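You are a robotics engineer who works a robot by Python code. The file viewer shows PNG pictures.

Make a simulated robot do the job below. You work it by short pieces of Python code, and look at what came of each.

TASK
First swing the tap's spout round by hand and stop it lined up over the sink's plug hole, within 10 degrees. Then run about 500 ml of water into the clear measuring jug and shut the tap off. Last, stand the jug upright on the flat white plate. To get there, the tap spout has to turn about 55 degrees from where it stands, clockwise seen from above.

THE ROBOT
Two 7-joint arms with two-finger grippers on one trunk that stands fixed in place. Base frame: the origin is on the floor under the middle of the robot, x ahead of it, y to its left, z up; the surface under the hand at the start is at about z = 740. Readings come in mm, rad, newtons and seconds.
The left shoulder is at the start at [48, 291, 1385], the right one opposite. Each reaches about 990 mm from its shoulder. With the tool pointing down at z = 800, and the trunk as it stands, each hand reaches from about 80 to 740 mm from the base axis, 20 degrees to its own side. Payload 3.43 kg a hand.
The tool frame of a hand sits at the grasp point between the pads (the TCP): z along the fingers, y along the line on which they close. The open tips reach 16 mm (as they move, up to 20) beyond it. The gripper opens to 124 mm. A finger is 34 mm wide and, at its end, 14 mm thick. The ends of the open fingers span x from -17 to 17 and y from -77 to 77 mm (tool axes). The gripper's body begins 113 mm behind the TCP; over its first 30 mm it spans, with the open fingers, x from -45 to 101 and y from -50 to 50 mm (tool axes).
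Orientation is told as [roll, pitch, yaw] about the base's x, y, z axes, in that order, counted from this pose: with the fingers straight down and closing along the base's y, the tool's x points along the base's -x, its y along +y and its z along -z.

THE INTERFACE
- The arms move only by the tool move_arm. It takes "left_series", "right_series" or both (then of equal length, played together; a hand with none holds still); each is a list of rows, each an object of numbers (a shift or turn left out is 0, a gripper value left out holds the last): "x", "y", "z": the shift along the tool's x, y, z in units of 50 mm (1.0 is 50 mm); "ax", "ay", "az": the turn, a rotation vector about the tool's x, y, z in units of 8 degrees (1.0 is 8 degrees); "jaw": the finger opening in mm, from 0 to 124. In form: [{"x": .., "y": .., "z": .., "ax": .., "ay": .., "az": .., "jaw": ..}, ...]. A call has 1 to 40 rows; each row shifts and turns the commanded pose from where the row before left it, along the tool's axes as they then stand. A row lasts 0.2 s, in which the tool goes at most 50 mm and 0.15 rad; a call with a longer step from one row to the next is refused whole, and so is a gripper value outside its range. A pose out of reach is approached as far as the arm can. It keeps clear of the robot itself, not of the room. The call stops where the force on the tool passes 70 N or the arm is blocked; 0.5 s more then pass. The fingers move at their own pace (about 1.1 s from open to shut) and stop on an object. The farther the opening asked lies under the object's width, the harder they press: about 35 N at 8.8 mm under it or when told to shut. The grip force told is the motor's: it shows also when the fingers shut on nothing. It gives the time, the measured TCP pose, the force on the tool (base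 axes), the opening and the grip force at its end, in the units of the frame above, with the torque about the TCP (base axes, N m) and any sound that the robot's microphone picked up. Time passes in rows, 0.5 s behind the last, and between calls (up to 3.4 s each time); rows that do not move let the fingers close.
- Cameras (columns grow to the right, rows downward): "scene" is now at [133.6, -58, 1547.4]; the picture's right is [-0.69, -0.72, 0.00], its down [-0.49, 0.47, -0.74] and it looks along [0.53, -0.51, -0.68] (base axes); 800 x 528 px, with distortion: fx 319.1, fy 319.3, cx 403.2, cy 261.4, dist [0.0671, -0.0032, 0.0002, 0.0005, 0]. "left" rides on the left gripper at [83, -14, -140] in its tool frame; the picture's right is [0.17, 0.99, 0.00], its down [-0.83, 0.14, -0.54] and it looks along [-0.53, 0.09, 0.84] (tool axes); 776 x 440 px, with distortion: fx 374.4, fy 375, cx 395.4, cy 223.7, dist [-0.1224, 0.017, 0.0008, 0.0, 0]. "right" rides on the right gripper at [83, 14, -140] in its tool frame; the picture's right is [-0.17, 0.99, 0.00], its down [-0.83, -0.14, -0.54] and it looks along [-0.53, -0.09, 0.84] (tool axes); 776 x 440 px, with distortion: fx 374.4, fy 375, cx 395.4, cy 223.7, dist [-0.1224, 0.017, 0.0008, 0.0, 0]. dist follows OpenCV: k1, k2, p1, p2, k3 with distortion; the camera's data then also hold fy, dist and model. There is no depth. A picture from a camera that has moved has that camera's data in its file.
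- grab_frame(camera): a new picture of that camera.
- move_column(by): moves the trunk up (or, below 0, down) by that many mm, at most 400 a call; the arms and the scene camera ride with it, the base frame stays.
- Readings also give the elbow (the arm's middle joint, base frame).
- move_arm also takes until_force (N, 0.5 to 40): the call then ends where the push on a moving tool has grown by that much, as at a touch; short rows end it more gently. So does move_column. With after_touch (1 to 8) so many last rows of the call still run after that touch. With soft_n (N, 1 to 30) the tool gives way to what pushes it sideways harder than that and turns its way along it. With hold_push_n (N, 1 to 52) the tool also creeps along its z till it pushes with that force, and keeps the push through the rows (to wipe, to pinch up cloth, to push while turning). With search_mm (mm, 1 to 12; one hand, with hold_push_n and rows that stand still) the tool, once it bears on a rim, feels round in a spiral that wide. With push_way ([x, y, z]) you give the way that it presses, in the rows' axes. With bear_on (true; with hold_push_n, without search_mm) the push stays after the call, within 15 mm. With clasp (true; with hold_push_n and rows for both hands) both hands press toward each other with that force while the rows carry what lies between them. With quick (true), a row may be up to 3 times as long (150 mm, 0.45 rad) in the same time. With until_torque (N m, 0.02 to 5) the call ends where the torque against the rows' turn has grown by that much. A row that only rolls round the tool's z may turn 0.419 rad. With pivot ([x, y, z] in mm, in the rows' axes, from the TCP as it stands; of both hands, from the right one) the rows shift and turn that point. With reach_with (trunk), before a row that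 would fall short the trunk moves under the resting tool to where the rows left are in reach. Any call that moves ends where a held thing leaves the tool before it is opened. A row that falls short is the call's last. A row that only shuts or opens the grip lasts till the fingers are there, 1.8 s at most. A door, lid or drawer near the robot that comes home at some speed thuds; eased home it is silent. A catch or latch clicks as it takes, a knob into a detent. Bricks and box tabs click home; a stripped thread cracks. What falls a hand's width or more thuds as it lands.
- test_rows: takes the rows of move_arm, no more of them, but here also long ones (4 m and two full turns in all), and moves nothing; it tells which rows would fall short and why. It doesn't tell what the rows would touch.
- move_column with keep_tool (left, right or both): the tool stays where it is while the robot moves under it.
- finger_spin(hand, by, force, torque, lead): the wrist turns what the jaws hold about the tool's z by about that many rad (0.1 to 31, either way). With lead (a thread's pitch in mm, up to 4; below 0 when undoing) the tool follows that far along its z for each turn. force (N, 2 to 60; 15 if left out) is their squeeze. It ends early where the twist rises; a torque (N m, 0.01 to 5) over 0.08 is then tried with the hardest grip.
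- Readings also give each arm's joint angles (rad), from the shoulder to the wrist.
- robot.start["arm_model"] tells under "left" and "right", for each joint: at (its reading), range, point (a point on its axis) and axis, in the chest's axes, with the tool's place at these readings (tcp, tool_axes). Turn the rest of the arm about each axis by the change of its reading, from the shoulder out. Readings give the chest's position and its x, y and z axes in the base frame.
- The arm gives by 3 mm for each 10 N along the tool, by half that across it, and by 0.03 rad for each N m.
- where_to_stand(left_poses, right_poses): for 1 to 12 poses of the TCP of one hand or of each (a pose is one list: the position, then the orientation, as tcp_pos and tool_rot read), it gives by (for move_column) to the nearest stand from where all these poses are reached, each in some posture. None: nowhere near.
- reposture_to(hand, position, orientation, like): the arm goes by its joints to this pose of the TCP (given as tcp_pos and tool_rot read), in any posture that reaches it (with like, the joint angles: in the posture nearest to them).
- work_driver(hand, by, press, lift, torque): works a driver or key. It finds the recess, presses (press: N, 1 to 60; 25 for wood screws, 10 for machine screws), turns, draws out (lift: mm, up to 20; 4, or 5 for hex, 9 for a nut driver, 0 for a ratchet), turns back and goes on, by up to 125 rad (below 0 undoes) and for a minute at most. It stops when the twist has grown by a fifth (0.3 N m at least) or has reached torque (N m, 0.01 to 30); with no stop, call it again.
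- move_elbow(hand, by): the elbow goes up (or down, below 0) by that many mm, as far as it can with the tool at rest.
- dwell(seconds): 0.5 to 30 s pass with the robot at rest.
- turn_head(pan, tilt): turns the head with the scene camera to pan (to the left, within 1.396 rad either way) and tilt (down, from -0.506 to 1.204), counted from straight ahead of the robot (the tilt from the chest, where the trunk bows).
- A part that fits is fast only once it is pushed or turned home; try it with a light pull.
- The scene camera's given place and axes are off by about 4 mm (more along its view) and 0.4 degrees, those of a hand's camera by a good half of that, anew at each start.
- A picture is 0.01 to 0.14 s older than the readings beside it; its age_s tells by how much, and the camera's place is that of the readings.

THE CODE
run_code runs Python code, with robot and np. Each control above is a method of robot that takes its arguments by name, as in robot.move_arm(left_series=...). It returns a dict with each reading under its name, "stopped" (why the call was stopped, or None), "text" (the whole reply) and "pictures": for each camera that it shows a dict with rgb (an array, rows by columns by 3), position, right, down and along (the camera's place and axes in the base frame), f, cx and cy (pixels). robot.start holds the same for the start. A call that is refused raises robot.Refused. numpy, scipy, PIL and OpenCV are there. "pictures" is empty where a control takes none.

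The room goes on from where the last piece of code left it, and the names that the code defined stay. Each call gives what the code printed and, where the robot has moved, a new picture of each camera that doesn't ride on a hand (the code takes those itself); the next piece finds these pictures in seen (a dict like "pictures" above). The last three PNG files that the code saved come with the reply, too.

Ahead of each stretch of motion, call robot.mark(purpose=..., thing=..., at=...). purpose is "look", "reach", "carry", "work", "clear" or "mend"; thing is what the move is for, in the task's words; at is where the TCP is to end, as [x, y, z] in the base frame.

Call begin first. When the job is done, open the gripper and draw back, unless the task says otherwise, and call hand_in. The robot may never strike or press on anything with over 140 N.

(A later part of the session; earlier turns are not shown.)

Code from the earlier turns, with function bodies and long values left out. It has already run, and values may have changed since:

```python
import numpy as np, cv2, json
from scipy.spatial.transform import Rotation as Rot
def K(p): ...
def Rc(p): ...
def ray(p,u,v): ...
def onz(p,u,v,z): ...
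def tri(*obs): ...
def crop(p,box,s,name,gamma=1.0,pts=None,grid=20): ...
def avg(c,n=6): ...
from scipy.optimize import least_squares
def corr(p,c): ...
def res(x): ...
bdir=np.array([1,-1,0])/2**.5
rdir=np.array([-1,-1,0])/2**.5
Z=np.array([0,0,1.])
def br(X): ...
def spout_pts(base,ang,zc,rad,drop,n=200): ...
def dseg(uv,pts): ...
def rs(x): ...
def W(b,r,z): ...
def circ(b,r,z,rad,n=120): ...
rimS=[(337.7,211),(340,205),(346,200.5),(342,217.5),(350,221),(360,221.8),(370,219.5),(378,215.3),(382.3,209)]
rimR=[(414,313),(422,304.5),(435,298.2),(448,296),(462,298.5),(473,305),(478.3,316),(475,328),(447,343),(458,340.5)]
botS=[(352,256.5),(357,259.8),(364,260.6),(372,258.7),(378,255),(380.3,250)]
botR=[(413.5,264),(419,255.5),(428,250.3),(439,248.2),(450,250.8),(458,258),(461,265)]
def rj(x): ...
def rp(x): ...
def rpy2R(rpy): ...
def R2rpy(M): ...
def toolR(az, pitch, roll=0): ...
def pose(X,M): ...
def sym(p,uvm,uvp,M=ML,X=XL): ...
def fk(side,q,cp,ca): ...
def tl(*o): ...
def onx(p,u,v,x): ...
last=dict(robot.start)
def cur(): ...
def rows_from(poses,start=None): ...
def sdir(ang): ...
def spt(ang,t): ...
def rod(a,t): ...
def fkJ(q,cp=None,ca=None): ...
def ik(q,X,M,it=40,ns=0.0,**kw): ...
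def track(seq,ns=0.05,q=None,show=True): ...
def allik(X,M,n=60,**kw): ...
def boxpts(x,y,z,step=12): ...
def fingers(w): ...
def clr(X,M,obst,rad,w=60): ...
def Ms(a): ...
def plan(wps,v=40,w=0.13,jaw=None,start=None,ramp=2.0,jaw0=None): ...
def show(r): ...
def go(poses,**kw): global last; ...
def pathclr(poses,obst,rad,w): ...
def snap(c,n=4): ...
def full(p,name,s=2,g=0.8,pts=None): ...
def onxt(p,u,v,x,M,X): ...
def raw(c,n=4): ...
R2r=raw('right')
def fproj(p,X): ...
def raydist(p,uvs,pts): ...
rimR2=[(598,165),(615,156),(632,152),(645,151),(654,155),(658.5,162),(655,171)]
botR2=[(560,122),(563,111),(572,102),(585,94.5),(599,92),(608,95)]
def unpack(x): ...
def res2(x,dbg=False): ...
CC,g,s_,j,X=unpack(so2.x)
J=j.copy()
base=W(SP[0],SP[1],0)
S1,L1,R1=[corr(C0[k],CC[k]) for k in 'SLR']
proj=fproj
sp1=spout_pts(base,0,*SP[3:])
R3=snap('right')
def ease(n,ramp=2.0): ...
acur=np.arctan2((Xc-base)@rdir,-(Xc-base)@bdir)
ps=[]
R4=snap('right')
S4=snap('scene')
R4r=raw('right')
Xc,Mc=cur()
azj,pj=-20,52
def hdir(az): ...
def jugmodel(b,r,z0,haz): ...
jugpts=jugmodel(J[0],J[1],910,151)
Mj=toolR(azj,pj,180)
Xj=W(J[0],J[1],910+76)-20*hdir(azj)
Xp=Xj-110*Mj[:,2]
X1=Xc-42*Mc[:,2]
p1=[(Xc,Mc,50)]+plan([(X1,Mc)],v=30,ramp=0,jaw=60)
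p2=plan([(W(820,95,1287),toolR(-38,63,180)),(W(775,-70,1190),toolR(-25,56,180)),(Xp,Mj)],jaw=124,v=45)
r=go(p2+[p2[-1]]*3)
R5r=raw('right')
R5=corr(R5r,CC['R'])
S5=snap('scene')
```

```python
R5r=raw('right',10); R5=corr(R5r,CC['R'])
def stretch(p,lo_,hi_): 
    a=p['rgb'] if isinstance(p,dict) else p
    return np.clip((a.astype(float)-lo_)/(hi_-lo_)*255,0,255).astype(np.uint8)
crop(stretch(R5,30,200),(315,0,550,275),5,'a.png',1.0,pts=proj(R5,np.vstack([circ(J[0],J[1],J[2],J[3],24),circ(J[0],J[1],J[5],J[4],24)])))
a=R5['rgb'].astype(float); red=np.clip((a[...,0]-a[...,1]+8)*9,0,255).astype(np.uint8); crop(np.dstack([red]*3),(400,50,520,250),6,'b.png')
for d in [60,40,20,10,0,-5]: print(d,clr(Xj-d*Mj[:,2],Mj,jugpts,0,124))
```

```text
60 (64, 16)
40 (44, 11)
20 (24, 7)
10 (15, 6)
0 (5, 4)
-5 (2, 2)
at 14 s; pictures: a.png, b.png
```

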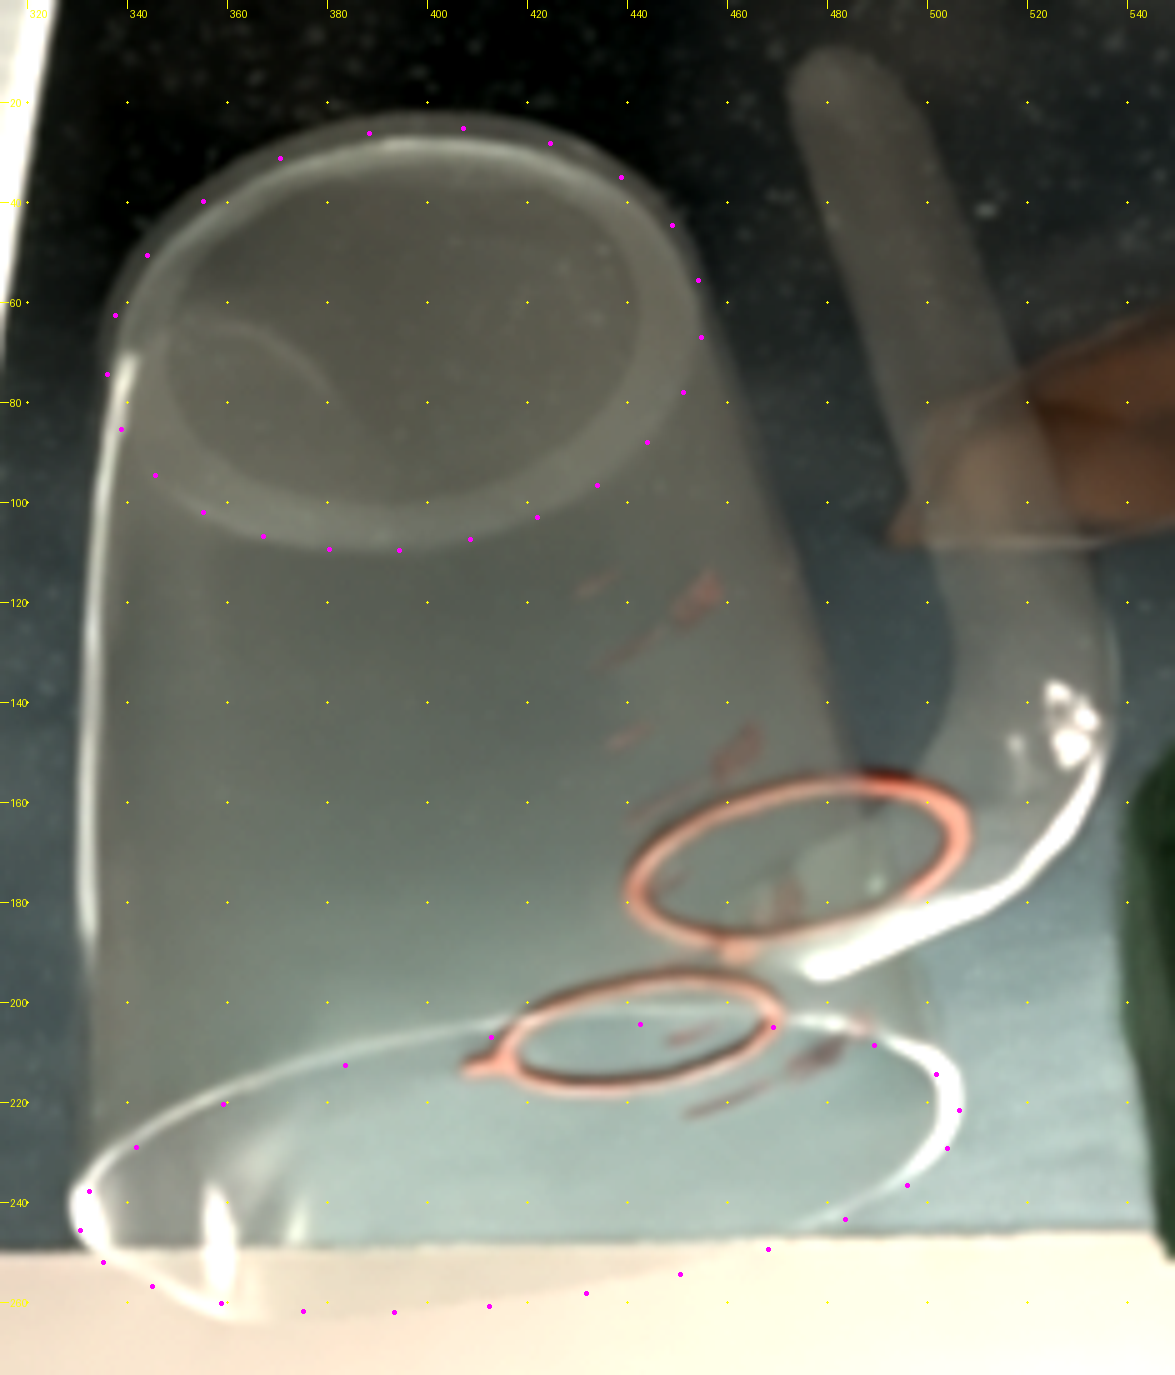

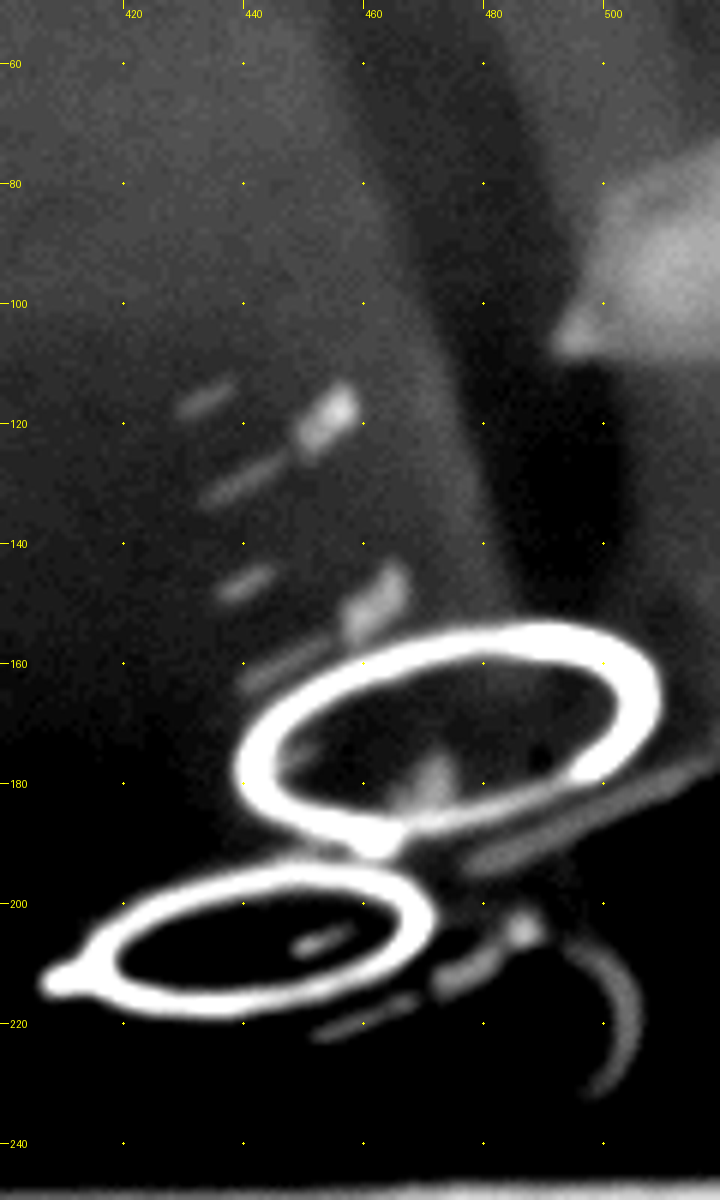

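```python
R2=corr(R2r,CC['R'])
rim5=[(328.5,241),(333,233),(345,225),(360,217),(380,210),(400,205),(480,202),(495,207),(504,212),(507.3,221),(504,230),(494,238),(480,244)]
sil5=[(332,215),(330.5,170),(331,130),(333,85),(456,62),(465,87),(475,117),(484,146)]
bot5=[(335,63),(343,47),(360,33),(380,24.5),(402,21.5),(422,24),(440,33),(451,45)]
def rj(x):
    top=circ(x[0],x[1],x[2],x[3],90);bot=circ(x[0],x[1],x[5],x[4],90)
    return np.concatenate([w*dseg(proj(p,c),u) for p,c,u,w in [(R5,top,rim5,1),(R5,bot,bot5,1),(R1,top,rimR,.7),(R2,top,rimR2,1),(R1,bot,botR,.7),(R2,bot,botR2,1),(S1,top,rimS,.5),(S1,bot,botS,.5)]])
sj=least_squares(rj,J); print(J,sj.x,np.abs(sj.fun).max()); J2=sj.x
def cone_hit(p,u,v,c,z0,r0,k,far=True):
    o,d=ray(p,u,v); e=o-c; Ra=r0+k*(o[2]-z0); Rb=k*d[2]
    tt=np.sort(np.roots([d[0]**2+d[1]**2-Rb**2,2*(e[0]*d[0]+e[1]*d[1]-Ra*Rb),e[0]**2+e[1]**2-Ra**2]).real); X=o+d*tt[1 if far else 0]
    return round(X[2]-z0,1),round(np.degrees(np.arctan2(X[1]-c[1],X[0]-c[0])),1)
c=W(J2[0],J2[1],0);k=(J2[3]-J2[4])/(J2[2]-J2[5])
for uv in [(430,118),(434,133),(437,148.5),(440.5,163.3),(444,178),(449.5,207.5),(453,222)]: print(cone_hit(R5,*uv,c,J2[5],J2[4],k))
for o in [[(R5,482,14),(R2,647,106)],[(R5,521,140),(R2,673,143)],[(R5,510,168),(R2,670,153)]]:
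    X,e=tri(*o); d=X-c; print(X,e,np.hypot(d[0],d[1]),np.degrees(np.arctan2(d[1],d[0])))
print('lever tip',[ (br(a),b) for a,b in [tri((corr(R4r,CC['R']),350.8,163.8),(R1,191.2,278),(S1,499,177.5),(R3,359.5,121.5))]])
print('lever base',[ (br(a),b) for a,b in [tri((corr(R4r,CC['R']),355.3,105),(R1,215,247),(S1,491.7,203))]])
print('red',[ (br(a),b) for a,b in [tri((corr(R4r,CC['R']),354.3,86.8),(R1,222.5,237),(S1,490,209.6))]])
```

```text
[ 865.687 -185.323 1056.207   59.752   49.663  910.855] [ 865.741 -185.699 1054.847   60.804   50.329  908.291] 1.6273702409472015
(np.float64(20.3), np.float64(6.8))
(np.float64(36.5), np.float64(7.7))
(np.float64(52.3), np.float64(7.5))
(np.float64(67.1), np.float64(7.9))
(np.float64(81.4), np.float64(8.4))
(np.float64(108.5), np.float64(7.9))
(np.float64(121.5), np.float64(8.5))
[ 698.2 -398.8  939.4] [1.4, 1.4] 93.72616400671556 118.88905850371215
[ 697.  -397.8 1031.2] [1.5, 1.5] 95.18315113951864 119.23070071817834
[ 703.5 -406.9 1043.7] [0.3, 0.3] 84.07678848080073 118.39347533134351
lever tip [(array([1023.5,  217.3, 1065.8]), [1.7, 0.3, 0.9, 0.6])]
lever base [(array([1015.6,  210.8,  982.7]), [2.1, 2.0, 0.3])]
red [(array([1002.7,  207.8,  965.6]), [1.4, 2.0, 1.3])]
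at 14 s; pictures: none, as the robot has not moved
```

```python
J=J2.copy(); ZC=908.5
def jugmodel(b,r,z0,haz,parts=False):
    o=[circ(b,r,z0+h,50.2+h/146.5*10.3,120) for h in np.linspace(0,146.5,50)]
    c=W(b,r,z0); hd=hdir(haz); sd=hdir(haz+90)
    o.append([c-hd*(60.5+11*u*u-4*(1-u))+Z*(146.5-55*(1-u)) for u in np.linspace(0,1,10)])
    cl=np.array([(60,138),(72,138),(84,135),(92,129),(95.5,120),(95.5,90),(94,30)]); s=np.r_[0,np.cumsum(np.linalg.norm(np.diff(cl,axis=0),axis=1))]; u=np.linspace(0,s[-1],50)
    hp=np.array([c+hd*rr+sd*s2+Z*h for s2 in(-4,0,4) for rr,h in zip(np.interp(u,s,cl[:,0]),np.interp(u,s,cl[:,1]))])
    return np.vstack(o),hp
BODY=np.vstack([boxpts((-24,24),(-51,51),(-170,-113),8),boxpts((-45,-24),(-30,30),(-165,-118),8),boxpts((-17,17),(27,49),(-113,-96),6),boxpts((-17,17),(-49,-27),(-113,-96),6),boxpts((64,104),(-6,34),(-170,-128)),boxpts((30,104),(4,24),(-190,-160)),
  np.array([[42*np.cos(a),42*np.sin(a),z] for a in np.linspace(0,6.28,24) for z in np.linspace(-285,-170,10)])])
def fingers(w):
    th=np.arcsin((62-38)/119.4)-np.arcsin((w/2-38)/119.4); o=[]
    for z in np.linspace(-100,16,30):
        yi=62+(z-11)*0.178 if z>-23 else 31+(z+100)*(30/77); yo=47+(z+100)*(30/110); hw=min(17,12.2+max(0,z+10)*.3)
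        for y in (yi,(yi+yo)/2,min(yo,77)):
            dy,dz=y-38,z+106; y2,z2=38+dy*np.cos(th)-dz*np.sin(th),-106+dy*np.sin(th)+dz*np.cos(th)
            o+=[[x,s*y2,z2] for x in np.linspace(-hw,hw,5) for s in(-1,1)]
    return np.array(o)
jugpts,hpts=jugmodel(J[0],J[1],ZC,119)
print('now',clr(*cur(),hpts,6,124))
for az in [-61,-48,-20,0,10,20,30]:
    M=toolR(az,pj,180); X=W(J[0],J[1],ZC+75)-22*hdir(az)
    print(az,[(clr(X-d*M[:,2],M,jugpts,0,124),clr(X-d*M[:,2],M,hpts,6,124)) for d in (90,70,50,25,0)],robot.test_rows(right_series=rows_from([(X-90*M[:,2],M),(X,M)]))['text'][:90])
```

```text
now (128, 17)
-61 [((108, 23), (97, 50)), ((88, 16), (78, 47)), ((68, 11), (59, 43)), ((44, 7), (36, 34)), ((19, 4), (19, 24))] right hand would fall short: row 1, 2 (row 1: joint 1, 7 at its end (1 is at the shoulder)
-48 [((108, 23), (96, 30)), ((88, 16), (76, 27)), ((68, 11), (56, 25)), ((44, 7), (31, 16)), ((19, 5), (7, 7))] right hand would fall short: row 1, 2 (row 1: joint 1, 7 at its end (1 is at the shoulder)
-20 [((108, 23), (106, -2)), ((88, 16), (86, -5)), ((68, 11), (66, -5)), ((44, 7), (41, -6)), ((19, 4), (16, -5))] every row is in reach
0 [((108, 23), (121, 7)), ((88, 16), (101, -4)), ((68, 11), (82, -1)), ((44, 7), (57, 0)), ((19, 4), (33, 7))] every row is in reach
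10 [((108, 23), (130, 19)), ((88, 16), (110, 5)), ((68, 11), (91, 6)), ((44, 7), (67, 6)), ((19, 4), (44, 7))] every row is in reach
20 [((108, 23), (139, 32)), ((88, 16), (119, 20)), ((68, 11), (100, 14)), ((44, 7), (76, 11)), ((19, 5), (54, 10))] every row is in reach
30 [((108, 23), (147, 46)), ((88, 16), (128, 34)), ((68, 11), (109, 27)), ((44, 7), (86, 16)), ((19, 4), (64, 12))] every row is in reach
at 14 s; pictures: scene
```

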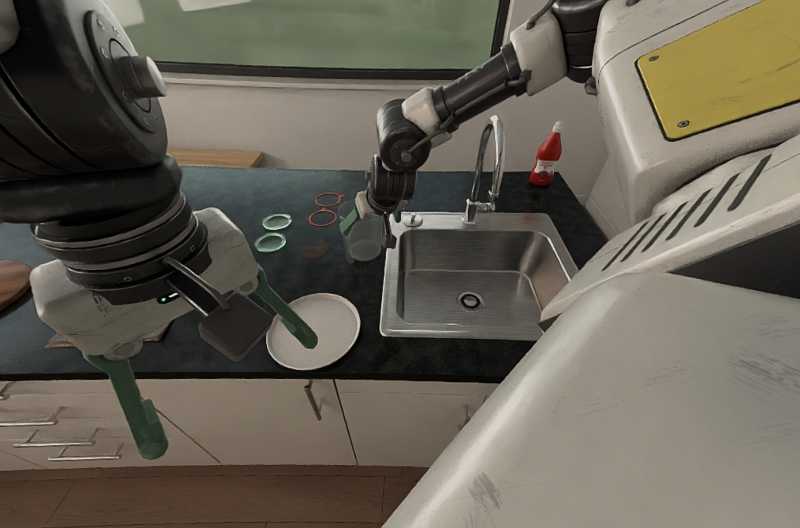

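```python
azj=18
def jpose(az,d,c=None,z0=ZC,h=77):
    M=toolR(az,pj,180); c=(J[0],J[1]) if c is None else c
    return (W(c[0],c[1],z0+h)-21*hdir(az)-d*M[:,2],M)
ps=plan([jpose(-8,113),jpose(6,104),jpose(16,85),jpose(18,60)],v=25,w=.12)
print(len(ps),pathclr(ps,jugpts,0,124),pathclr(ps,hpts,6,124))
DR=(818,151); ZS=739.5
seq=ps+[jpose(18,0),jpose(18,0,z0=ZC+30),jpose(-5,0,(790,30),ZC+25),jpose(-5,0,DR,ZS+40),jpose(-5,0,DR,ZS),jpose(-5,120,DR,ZS),jpose(-5,0,DR,ZS),jpose(-5,0,(780,40),ZC+30),jpose(15,0,(574,-266),ZC+45),jpose(15,0,(574,-266),ZC+5)]
tr=robot.test_rows(right_series=rows_from(seq))['text']; print(tr)
if min(pathclr(ps,hpts,6,124))>=10:
    robot.mark(purpose='reach',thing="clear measuring jug",at=[float(v) for v in jpose(18,0)[0]])
    r=go(ps)
    R6=snap('right',8); full(R6,'a.png',pts=proj(R6,np.vstack([circ(J[0],J[1],J[2],J[3],40),circ(J[0],J[1],J[5],J[4],40),hpts[50:100:3]])))
```

```text
9 [79 13] [108  13]
every row is in reach
t 15.9 stopped None tcp [689.8, -502.1, 1033.7] [ 842.8 -132.7 1033.7] rot [0.001, -0.658, 0.314] F [0.0, 0.0, -0.6] T [0.04, 0.01, 0.01] w 123.9 0.1 q [-0.876, 2.166, 0.583, 1.501, -0.262, 0.084, 1.874] chest [28.8, -0.2, 1390.5]
{"right joints allow a turn about the tool's z of": [1.222, -5.236]}
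at 16 s; pictures: scene, a.png
```

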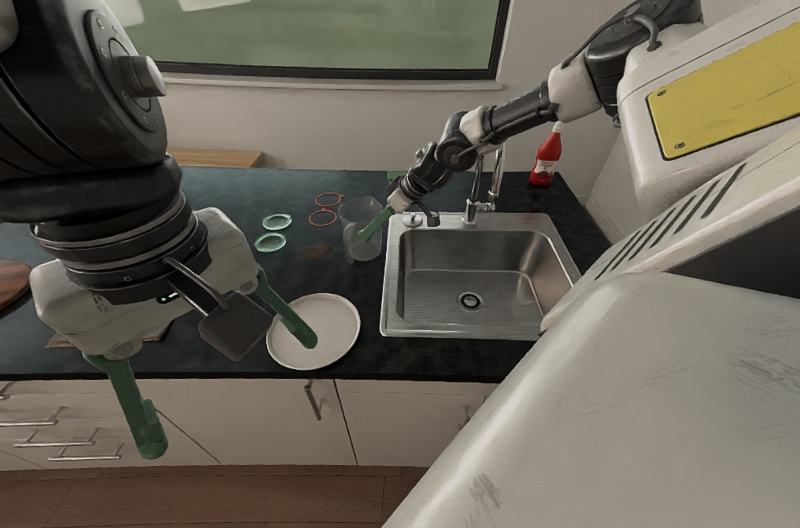

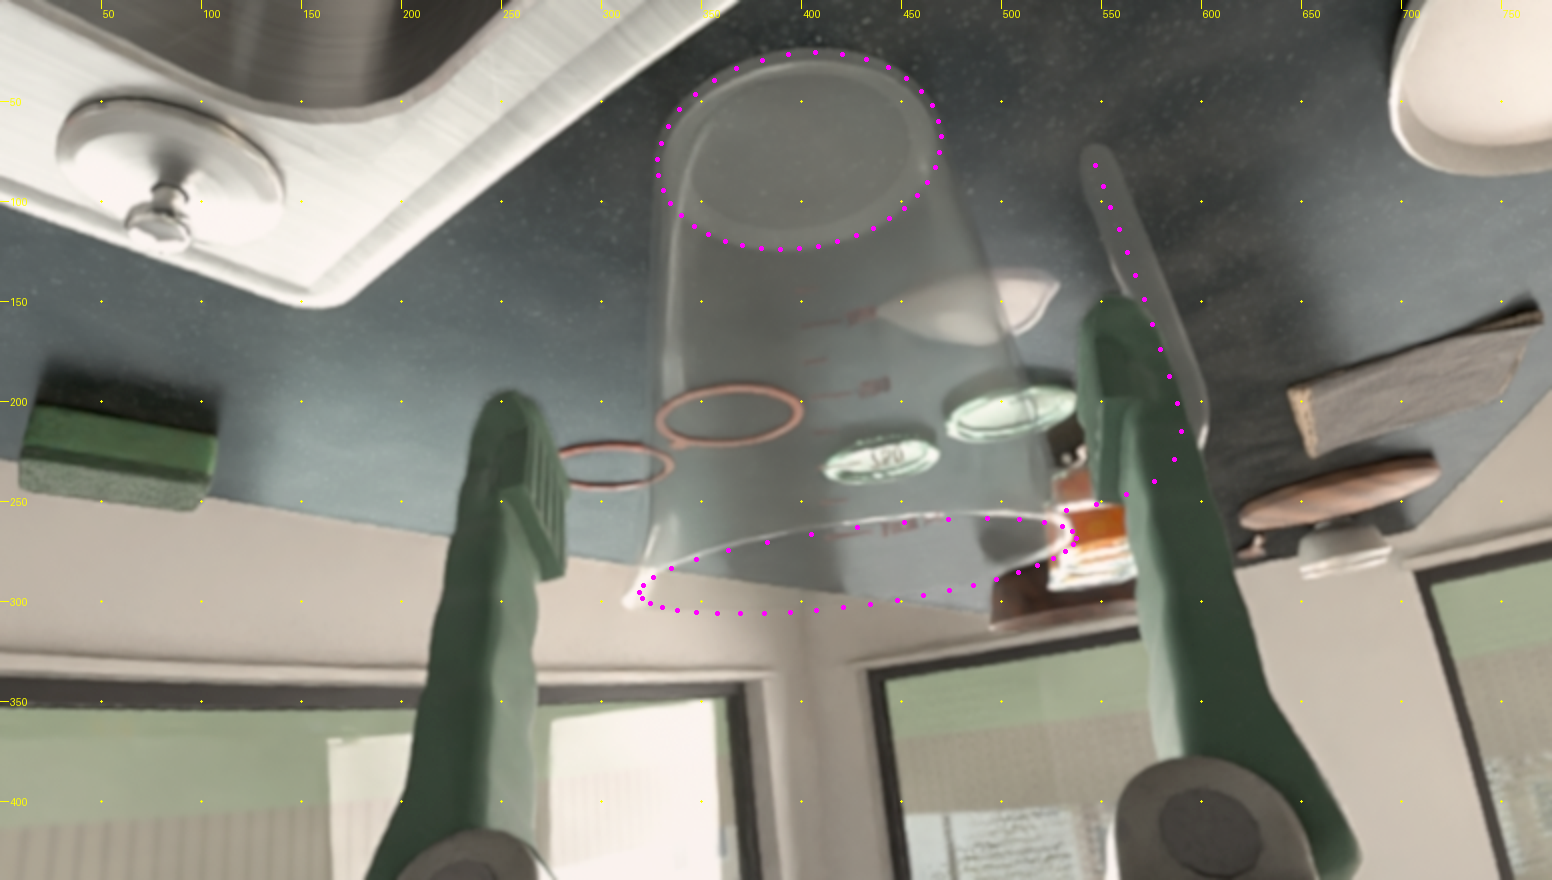

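```python
ps=plan([jpose(18,0)],v=20)
r=go(ps+[(ps[-1][0],ps[-1][1],104)])
R7=snap('right',8); full(R7,'a.png',pts=proj(R7,np.vstack([circ(J[0],J[1],J[2],J[3],40),circ(J[0],J[1],J[5],J[4],40),hpts[50:100:3]])))
S7=snap('scene'); crop(S7,(310,160,440,280),8,'b.png',0.7)
```

```text
t 18.2 stopped None tcp [724.8, -485.5, 986.2] [ 855.8 -169.2  986.2] rot [0.003, -0.667, 0.315] F [-0.4, 0.6, 1.3] T [0.07, -0.07, -0.02] w 115.1 34.7 q [-1.059, 2.283, 0.634, 1.333, -0.162, 0.101, 1.918] chest [28.9, -0.2, 1390.5]
{"right joints allow a turn about the tool's z of": [1.222, -5.236]}
at 18 s; pictures: scene, a.png, b.png
```

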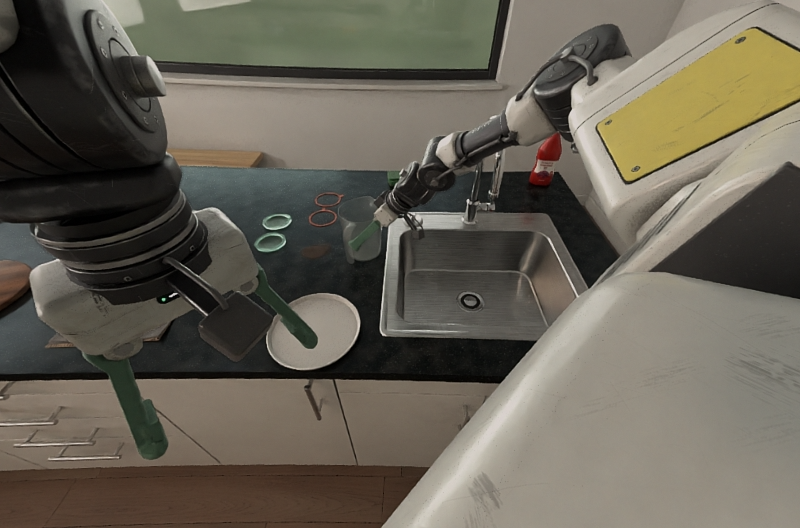

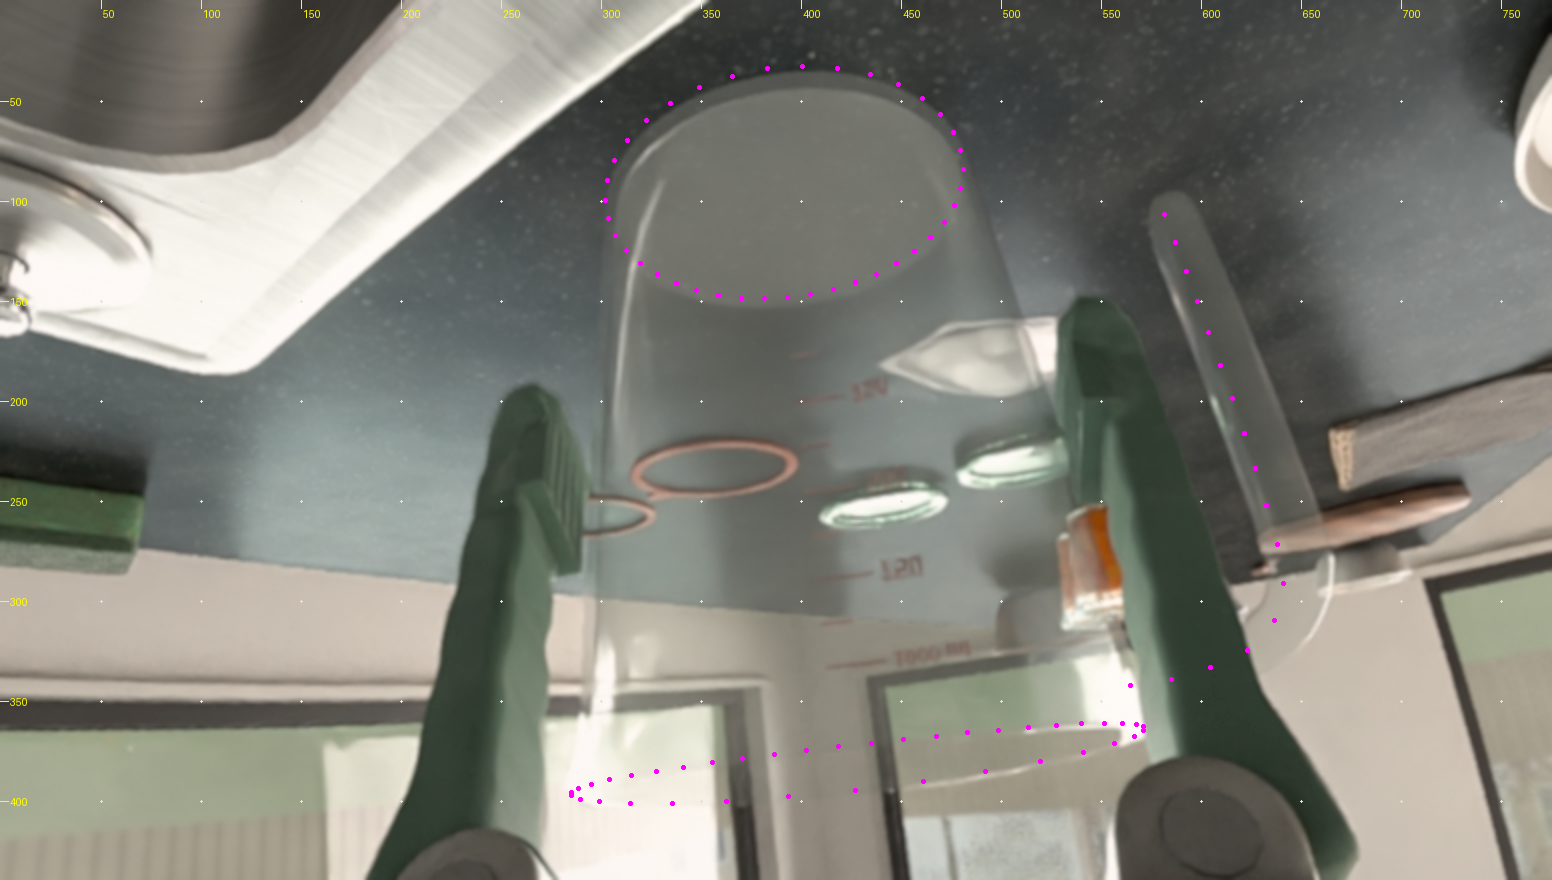

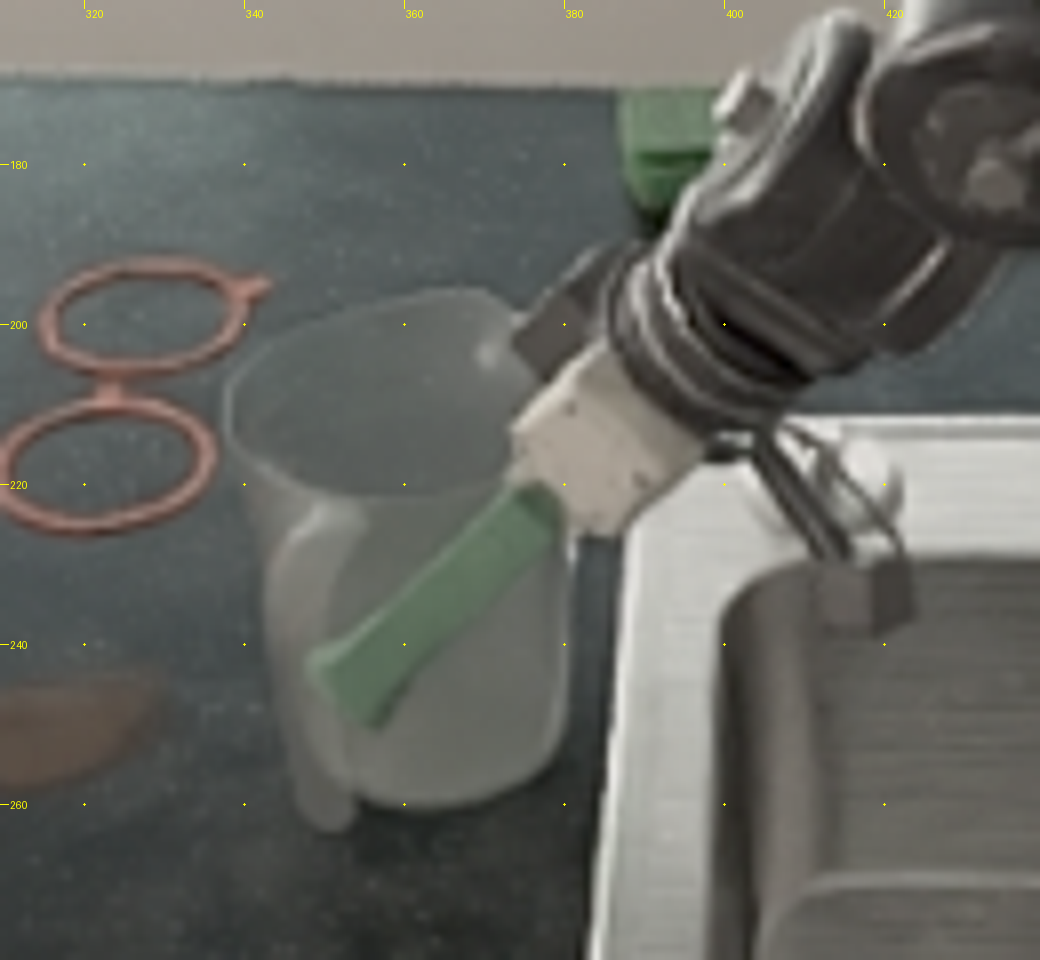

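```python
def sinkpts():
    o=[]
    for z in np.linspace(740,911,18):
        u=(911-z)/171; b0,b1,r0,r1=601+15*u,972-15*u,-80+17*u,383-17*u
        o+=[W(b,r,z) for b in np.linspace(b0,b1,40) for r in(r0,r1)]+[W(b,r,z) for r in np.linspace(r0,r1,48) for b in(b0,b1)]
    o+=[W(b,r,912) for b in np.arange(470,1100,12) for r in np.arange(-400,520,12) if not(601<b<972 and -80<r<383)]
    return np.array(o)
SK=sinkpts()
azs=-5
wps=[jpose(17,0,(861,-181),ZC+28),jpose(6,0,(815,-90),ZC+40),jpose(-4,0,(790,15),ZC+28),jpose(azs,0,(795,105),ZC-50),jpose(azs,0,(815,147),ZS+55),jpose(azs,0,DR,ZS+18)]
ps=plan(wps,v=35)
print(len(ps),'spout',pathclr(ps,sp1,12,115),'sink',pathclr(ps,SK,0,115))
print(robot.test_rows(right_series=rows_from(ps+[jpose(azs,0,DR,ZS-4)]))['text'])
robot.mark(purpose='carry',thing="clear measuring jug",at=[float(v) for v in jpose(azs,0,DR,ZS)[0]])
Xg7,Mg7=cur()
def heldpts(X,M,pts): return (pts-Xg7)@Mg7@M.T+X
jc=np.vstack([circ(J[0],J[1],J[2],J[3],40),circ(J[0],J[1],J[5],J[4],40),hpts[50:100:3]])
r=go(plan(wps[:2],v=35))
R8=snap('right',4); full(R8,'a.png',pts=proj(R8,heldpts(*cur(),jc)))
```

```text
16 spout [53 63] sink [34 59]
every row is in reach
t 19.9 stopped None tcp [616.5, -515.3, 1025.5] [ 800.3  -71.6 1025.5] rot [-0.003, -0.664, 0.11] F [-0.6, -0.2, -1.6] T [0.0, 0.03, 0.01] w 115.1 33.9 q [-0.773, 1.988, 0.545, 1.796, -0.361, -0.227, 1.974] chest [29.2, -0.5, 1390.4]
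{"right joints allow a turn about the tool's z of": [1.047, -5.411]}
at 20 s; pictures: scene, a.png
```

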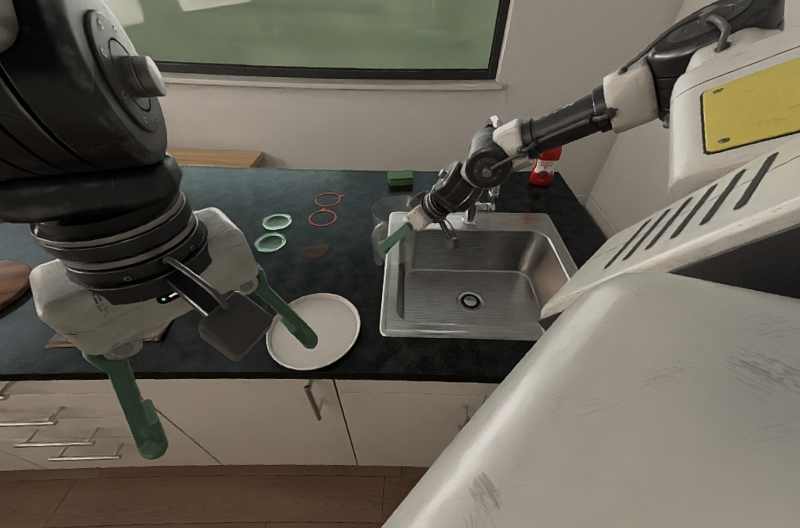

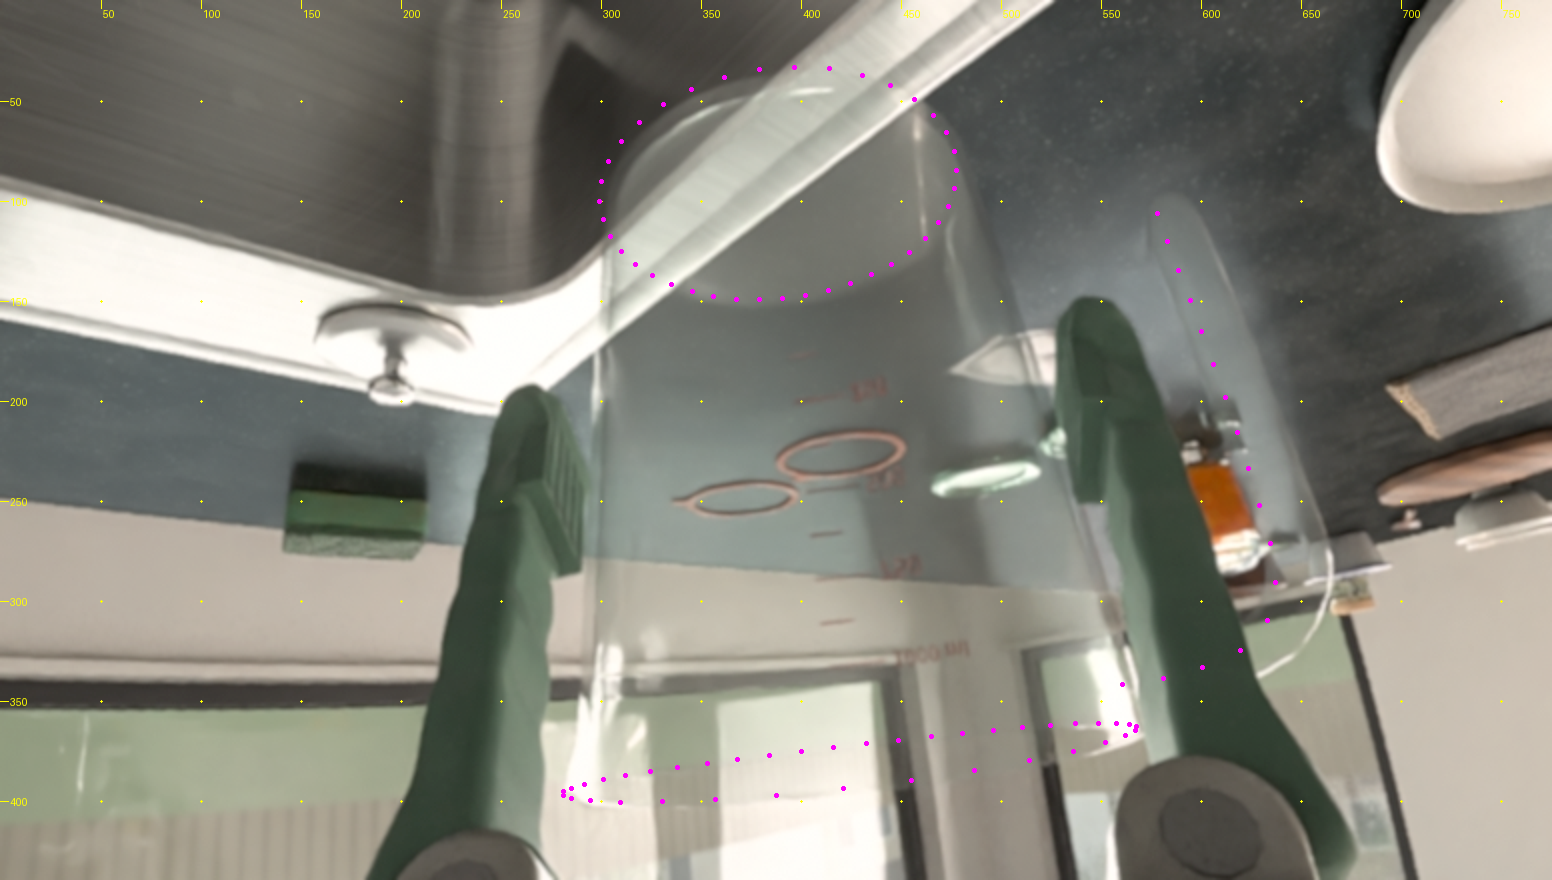

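```python
ps=plan(wps[2:],v=35); print(pathclr(ps,sp1,12,115),pathclr(ps,SK,0,115))
r=go(ps)
r=robot.dwell(seconds=2.0); last.update(r); show(r); F_tare=r['right_mean force'] if 'right_mean force' in r else r['right_ft_force']
R9=snap('right',6); full(R9,'a.png',pts=proj(R9,np.vstack([heldpts(*cur(),jc),circ(817,151,739.5,43,30)])))
```

```text
[53 63] [34 88]
t 22.9 stopped None tcp [452.5, -683.4, 837.2] [803.2 163.3 837.2] rot [0.001, -0.659, -0.095] F [0.3, -0.5, -2.5] T [-0.02, 0.05, 0.01] w 115.1 34.0 q [-1.161, 2.04, -0.037, 1.506, 0.524, -0.243, 2.089] chest [29.0, -1.2, 1389.8]
{"right joints allow a turn about the tool's z of": [0.0, 0.0]}
t 24.9 stopped None tcp [452.8, -683.5, 837.2] [803.5 163.1 837.2] rot [0.001, -0.659, -0.095] F [0.2, 0.2, -1.3] T [0.01, 0.03, 0.01] w 115.1 34.4 q [-1.159, 2.039, -0.037, 1.508, 0.52, -0.241, 2.087] chest [30.2, -0.4, 1389.3]
{'left_mean force': [-0.08, 0.01, 0.08], 'right_mean force': [0.07, -0.05, -1.8]}
at 25 s; pictures: scene, a.png
```

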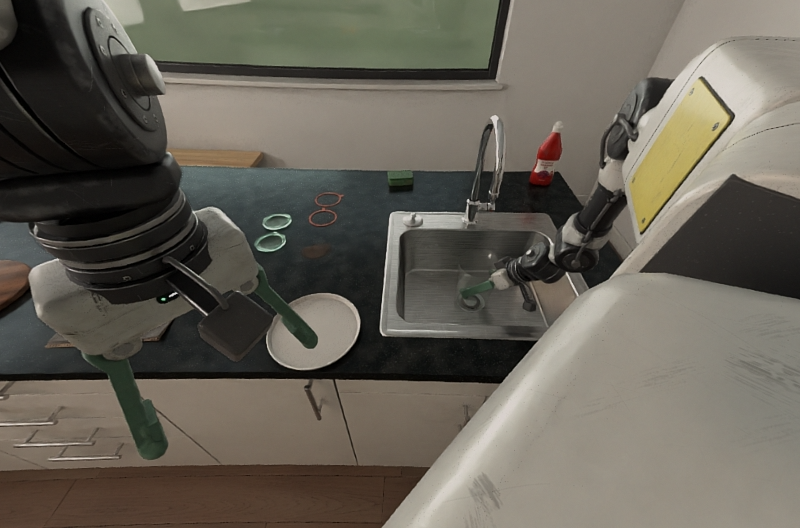

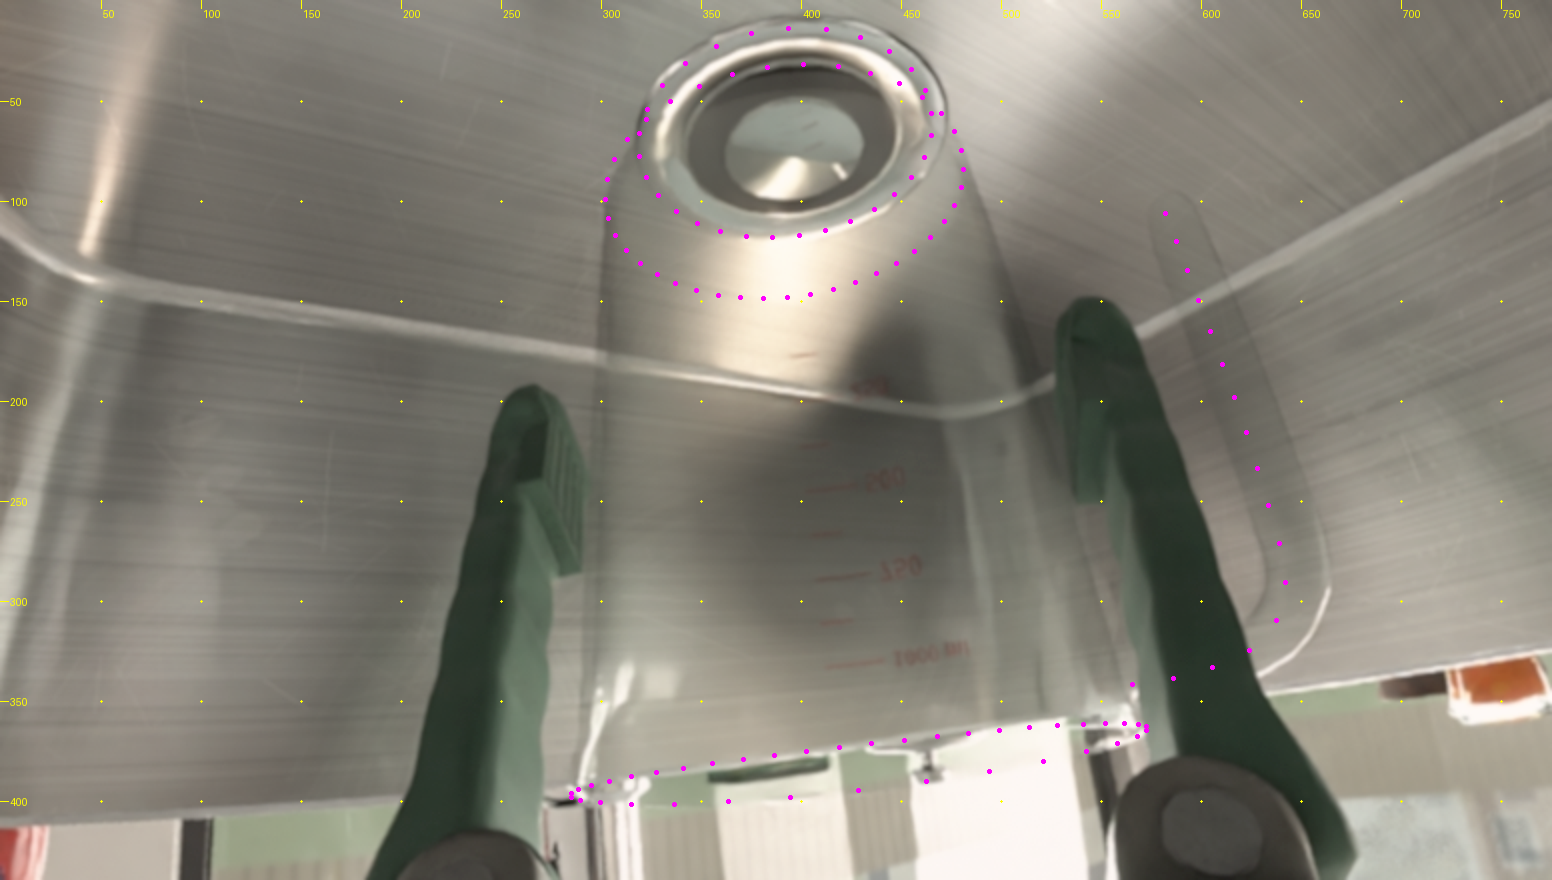

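```python
ps=plan([jpose(azs,0,DR,ZS-4)],v=4,ramp=1)
tr=robot.test_rows(right_series=rows_from(ps))['text']; print(len(ps),tr)
if 'every' in tr:
    r=go(ps,until_force=3.0); print(r['text'])
    R10=snap('right',6); full(R10,'a.png',pts=proj(R10,np.vstack([heldpts(*cur(),jc)])))
```

```text
8 right hand would fall short: row 1, 2, 3, 4, 5, 6, 7 (row 1: joint 1 at its end (1 is at the shoulder); short by 3.0 mm and 0.0 rad; another posture of the arm reaches the last pose; with reach_with the robot looks for a place from which the rows are in reach)
at 25 s; pictures: scene
```

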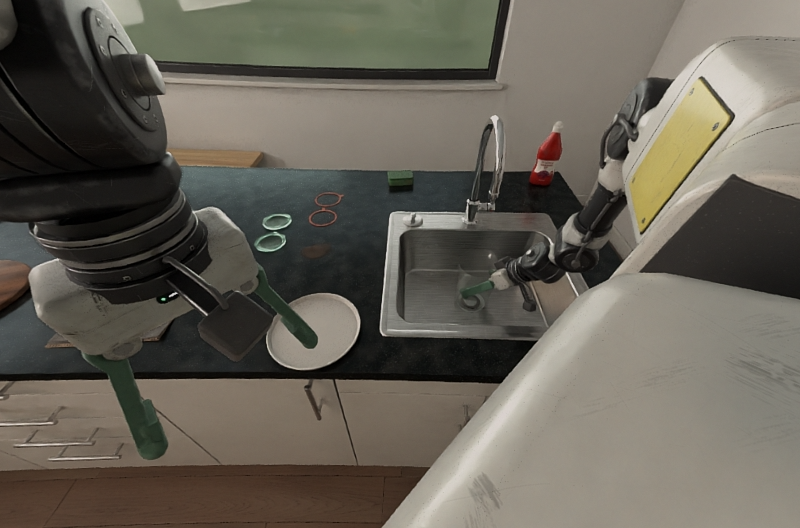

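```python
r=robot.move_column(by=-60,keep_tool='right'); last.update(r); show(r); print(r['left_tcp_pos'],r['chest axes'])
ps=plan([jpose(azs,0,DR,ZS-4)],v=4,ramp=1)
tr=robot.test_rows(right_series=rows_from(ps))['text']; print(len(ps),tr)
if 'every' in tr:
    r=go(ps,until_force=3.0)
R10=snap('right',6); full(R10,'a.png',pts=proj(R10,np.vstack([heldpts(*cur(),jc)])))
```

```text
t 25.4 stopped None tcp [452.8, -683.5, 837.2] [803.5 163.1 837.2] rot [0.001, -0.659, -0.095] F [0.2, -0.4, -1.1] T [-0.02, 0.03, 0.03] w 115.1 34.3 q [-1.159, 2.039, -0.037, 1.508, 0.52, -0.241, 2.087] chest [30.1, -0.5, 1389.3]
{'right hand out of reach, approached as far as the arm can': 'row 1'}
[351.6, -51.7, 1255.8] [[0.9487, 0.0, -0.3163], [0.0, 1.0, 0.0001], [0.3163, -0.0001, 0.9487]]
8 right hand would fall short: row 2, 3, 4, 5, 6, 7 (row 2: joint 1 at its end (1 is at the shoulder); short by 6.0 mm and 0.0 rad; another posture of the arm reaches the last pose; with reach_with the robot looks for a place from which the rows are in reach)
at 25 s; pictures: scene, a.png
```

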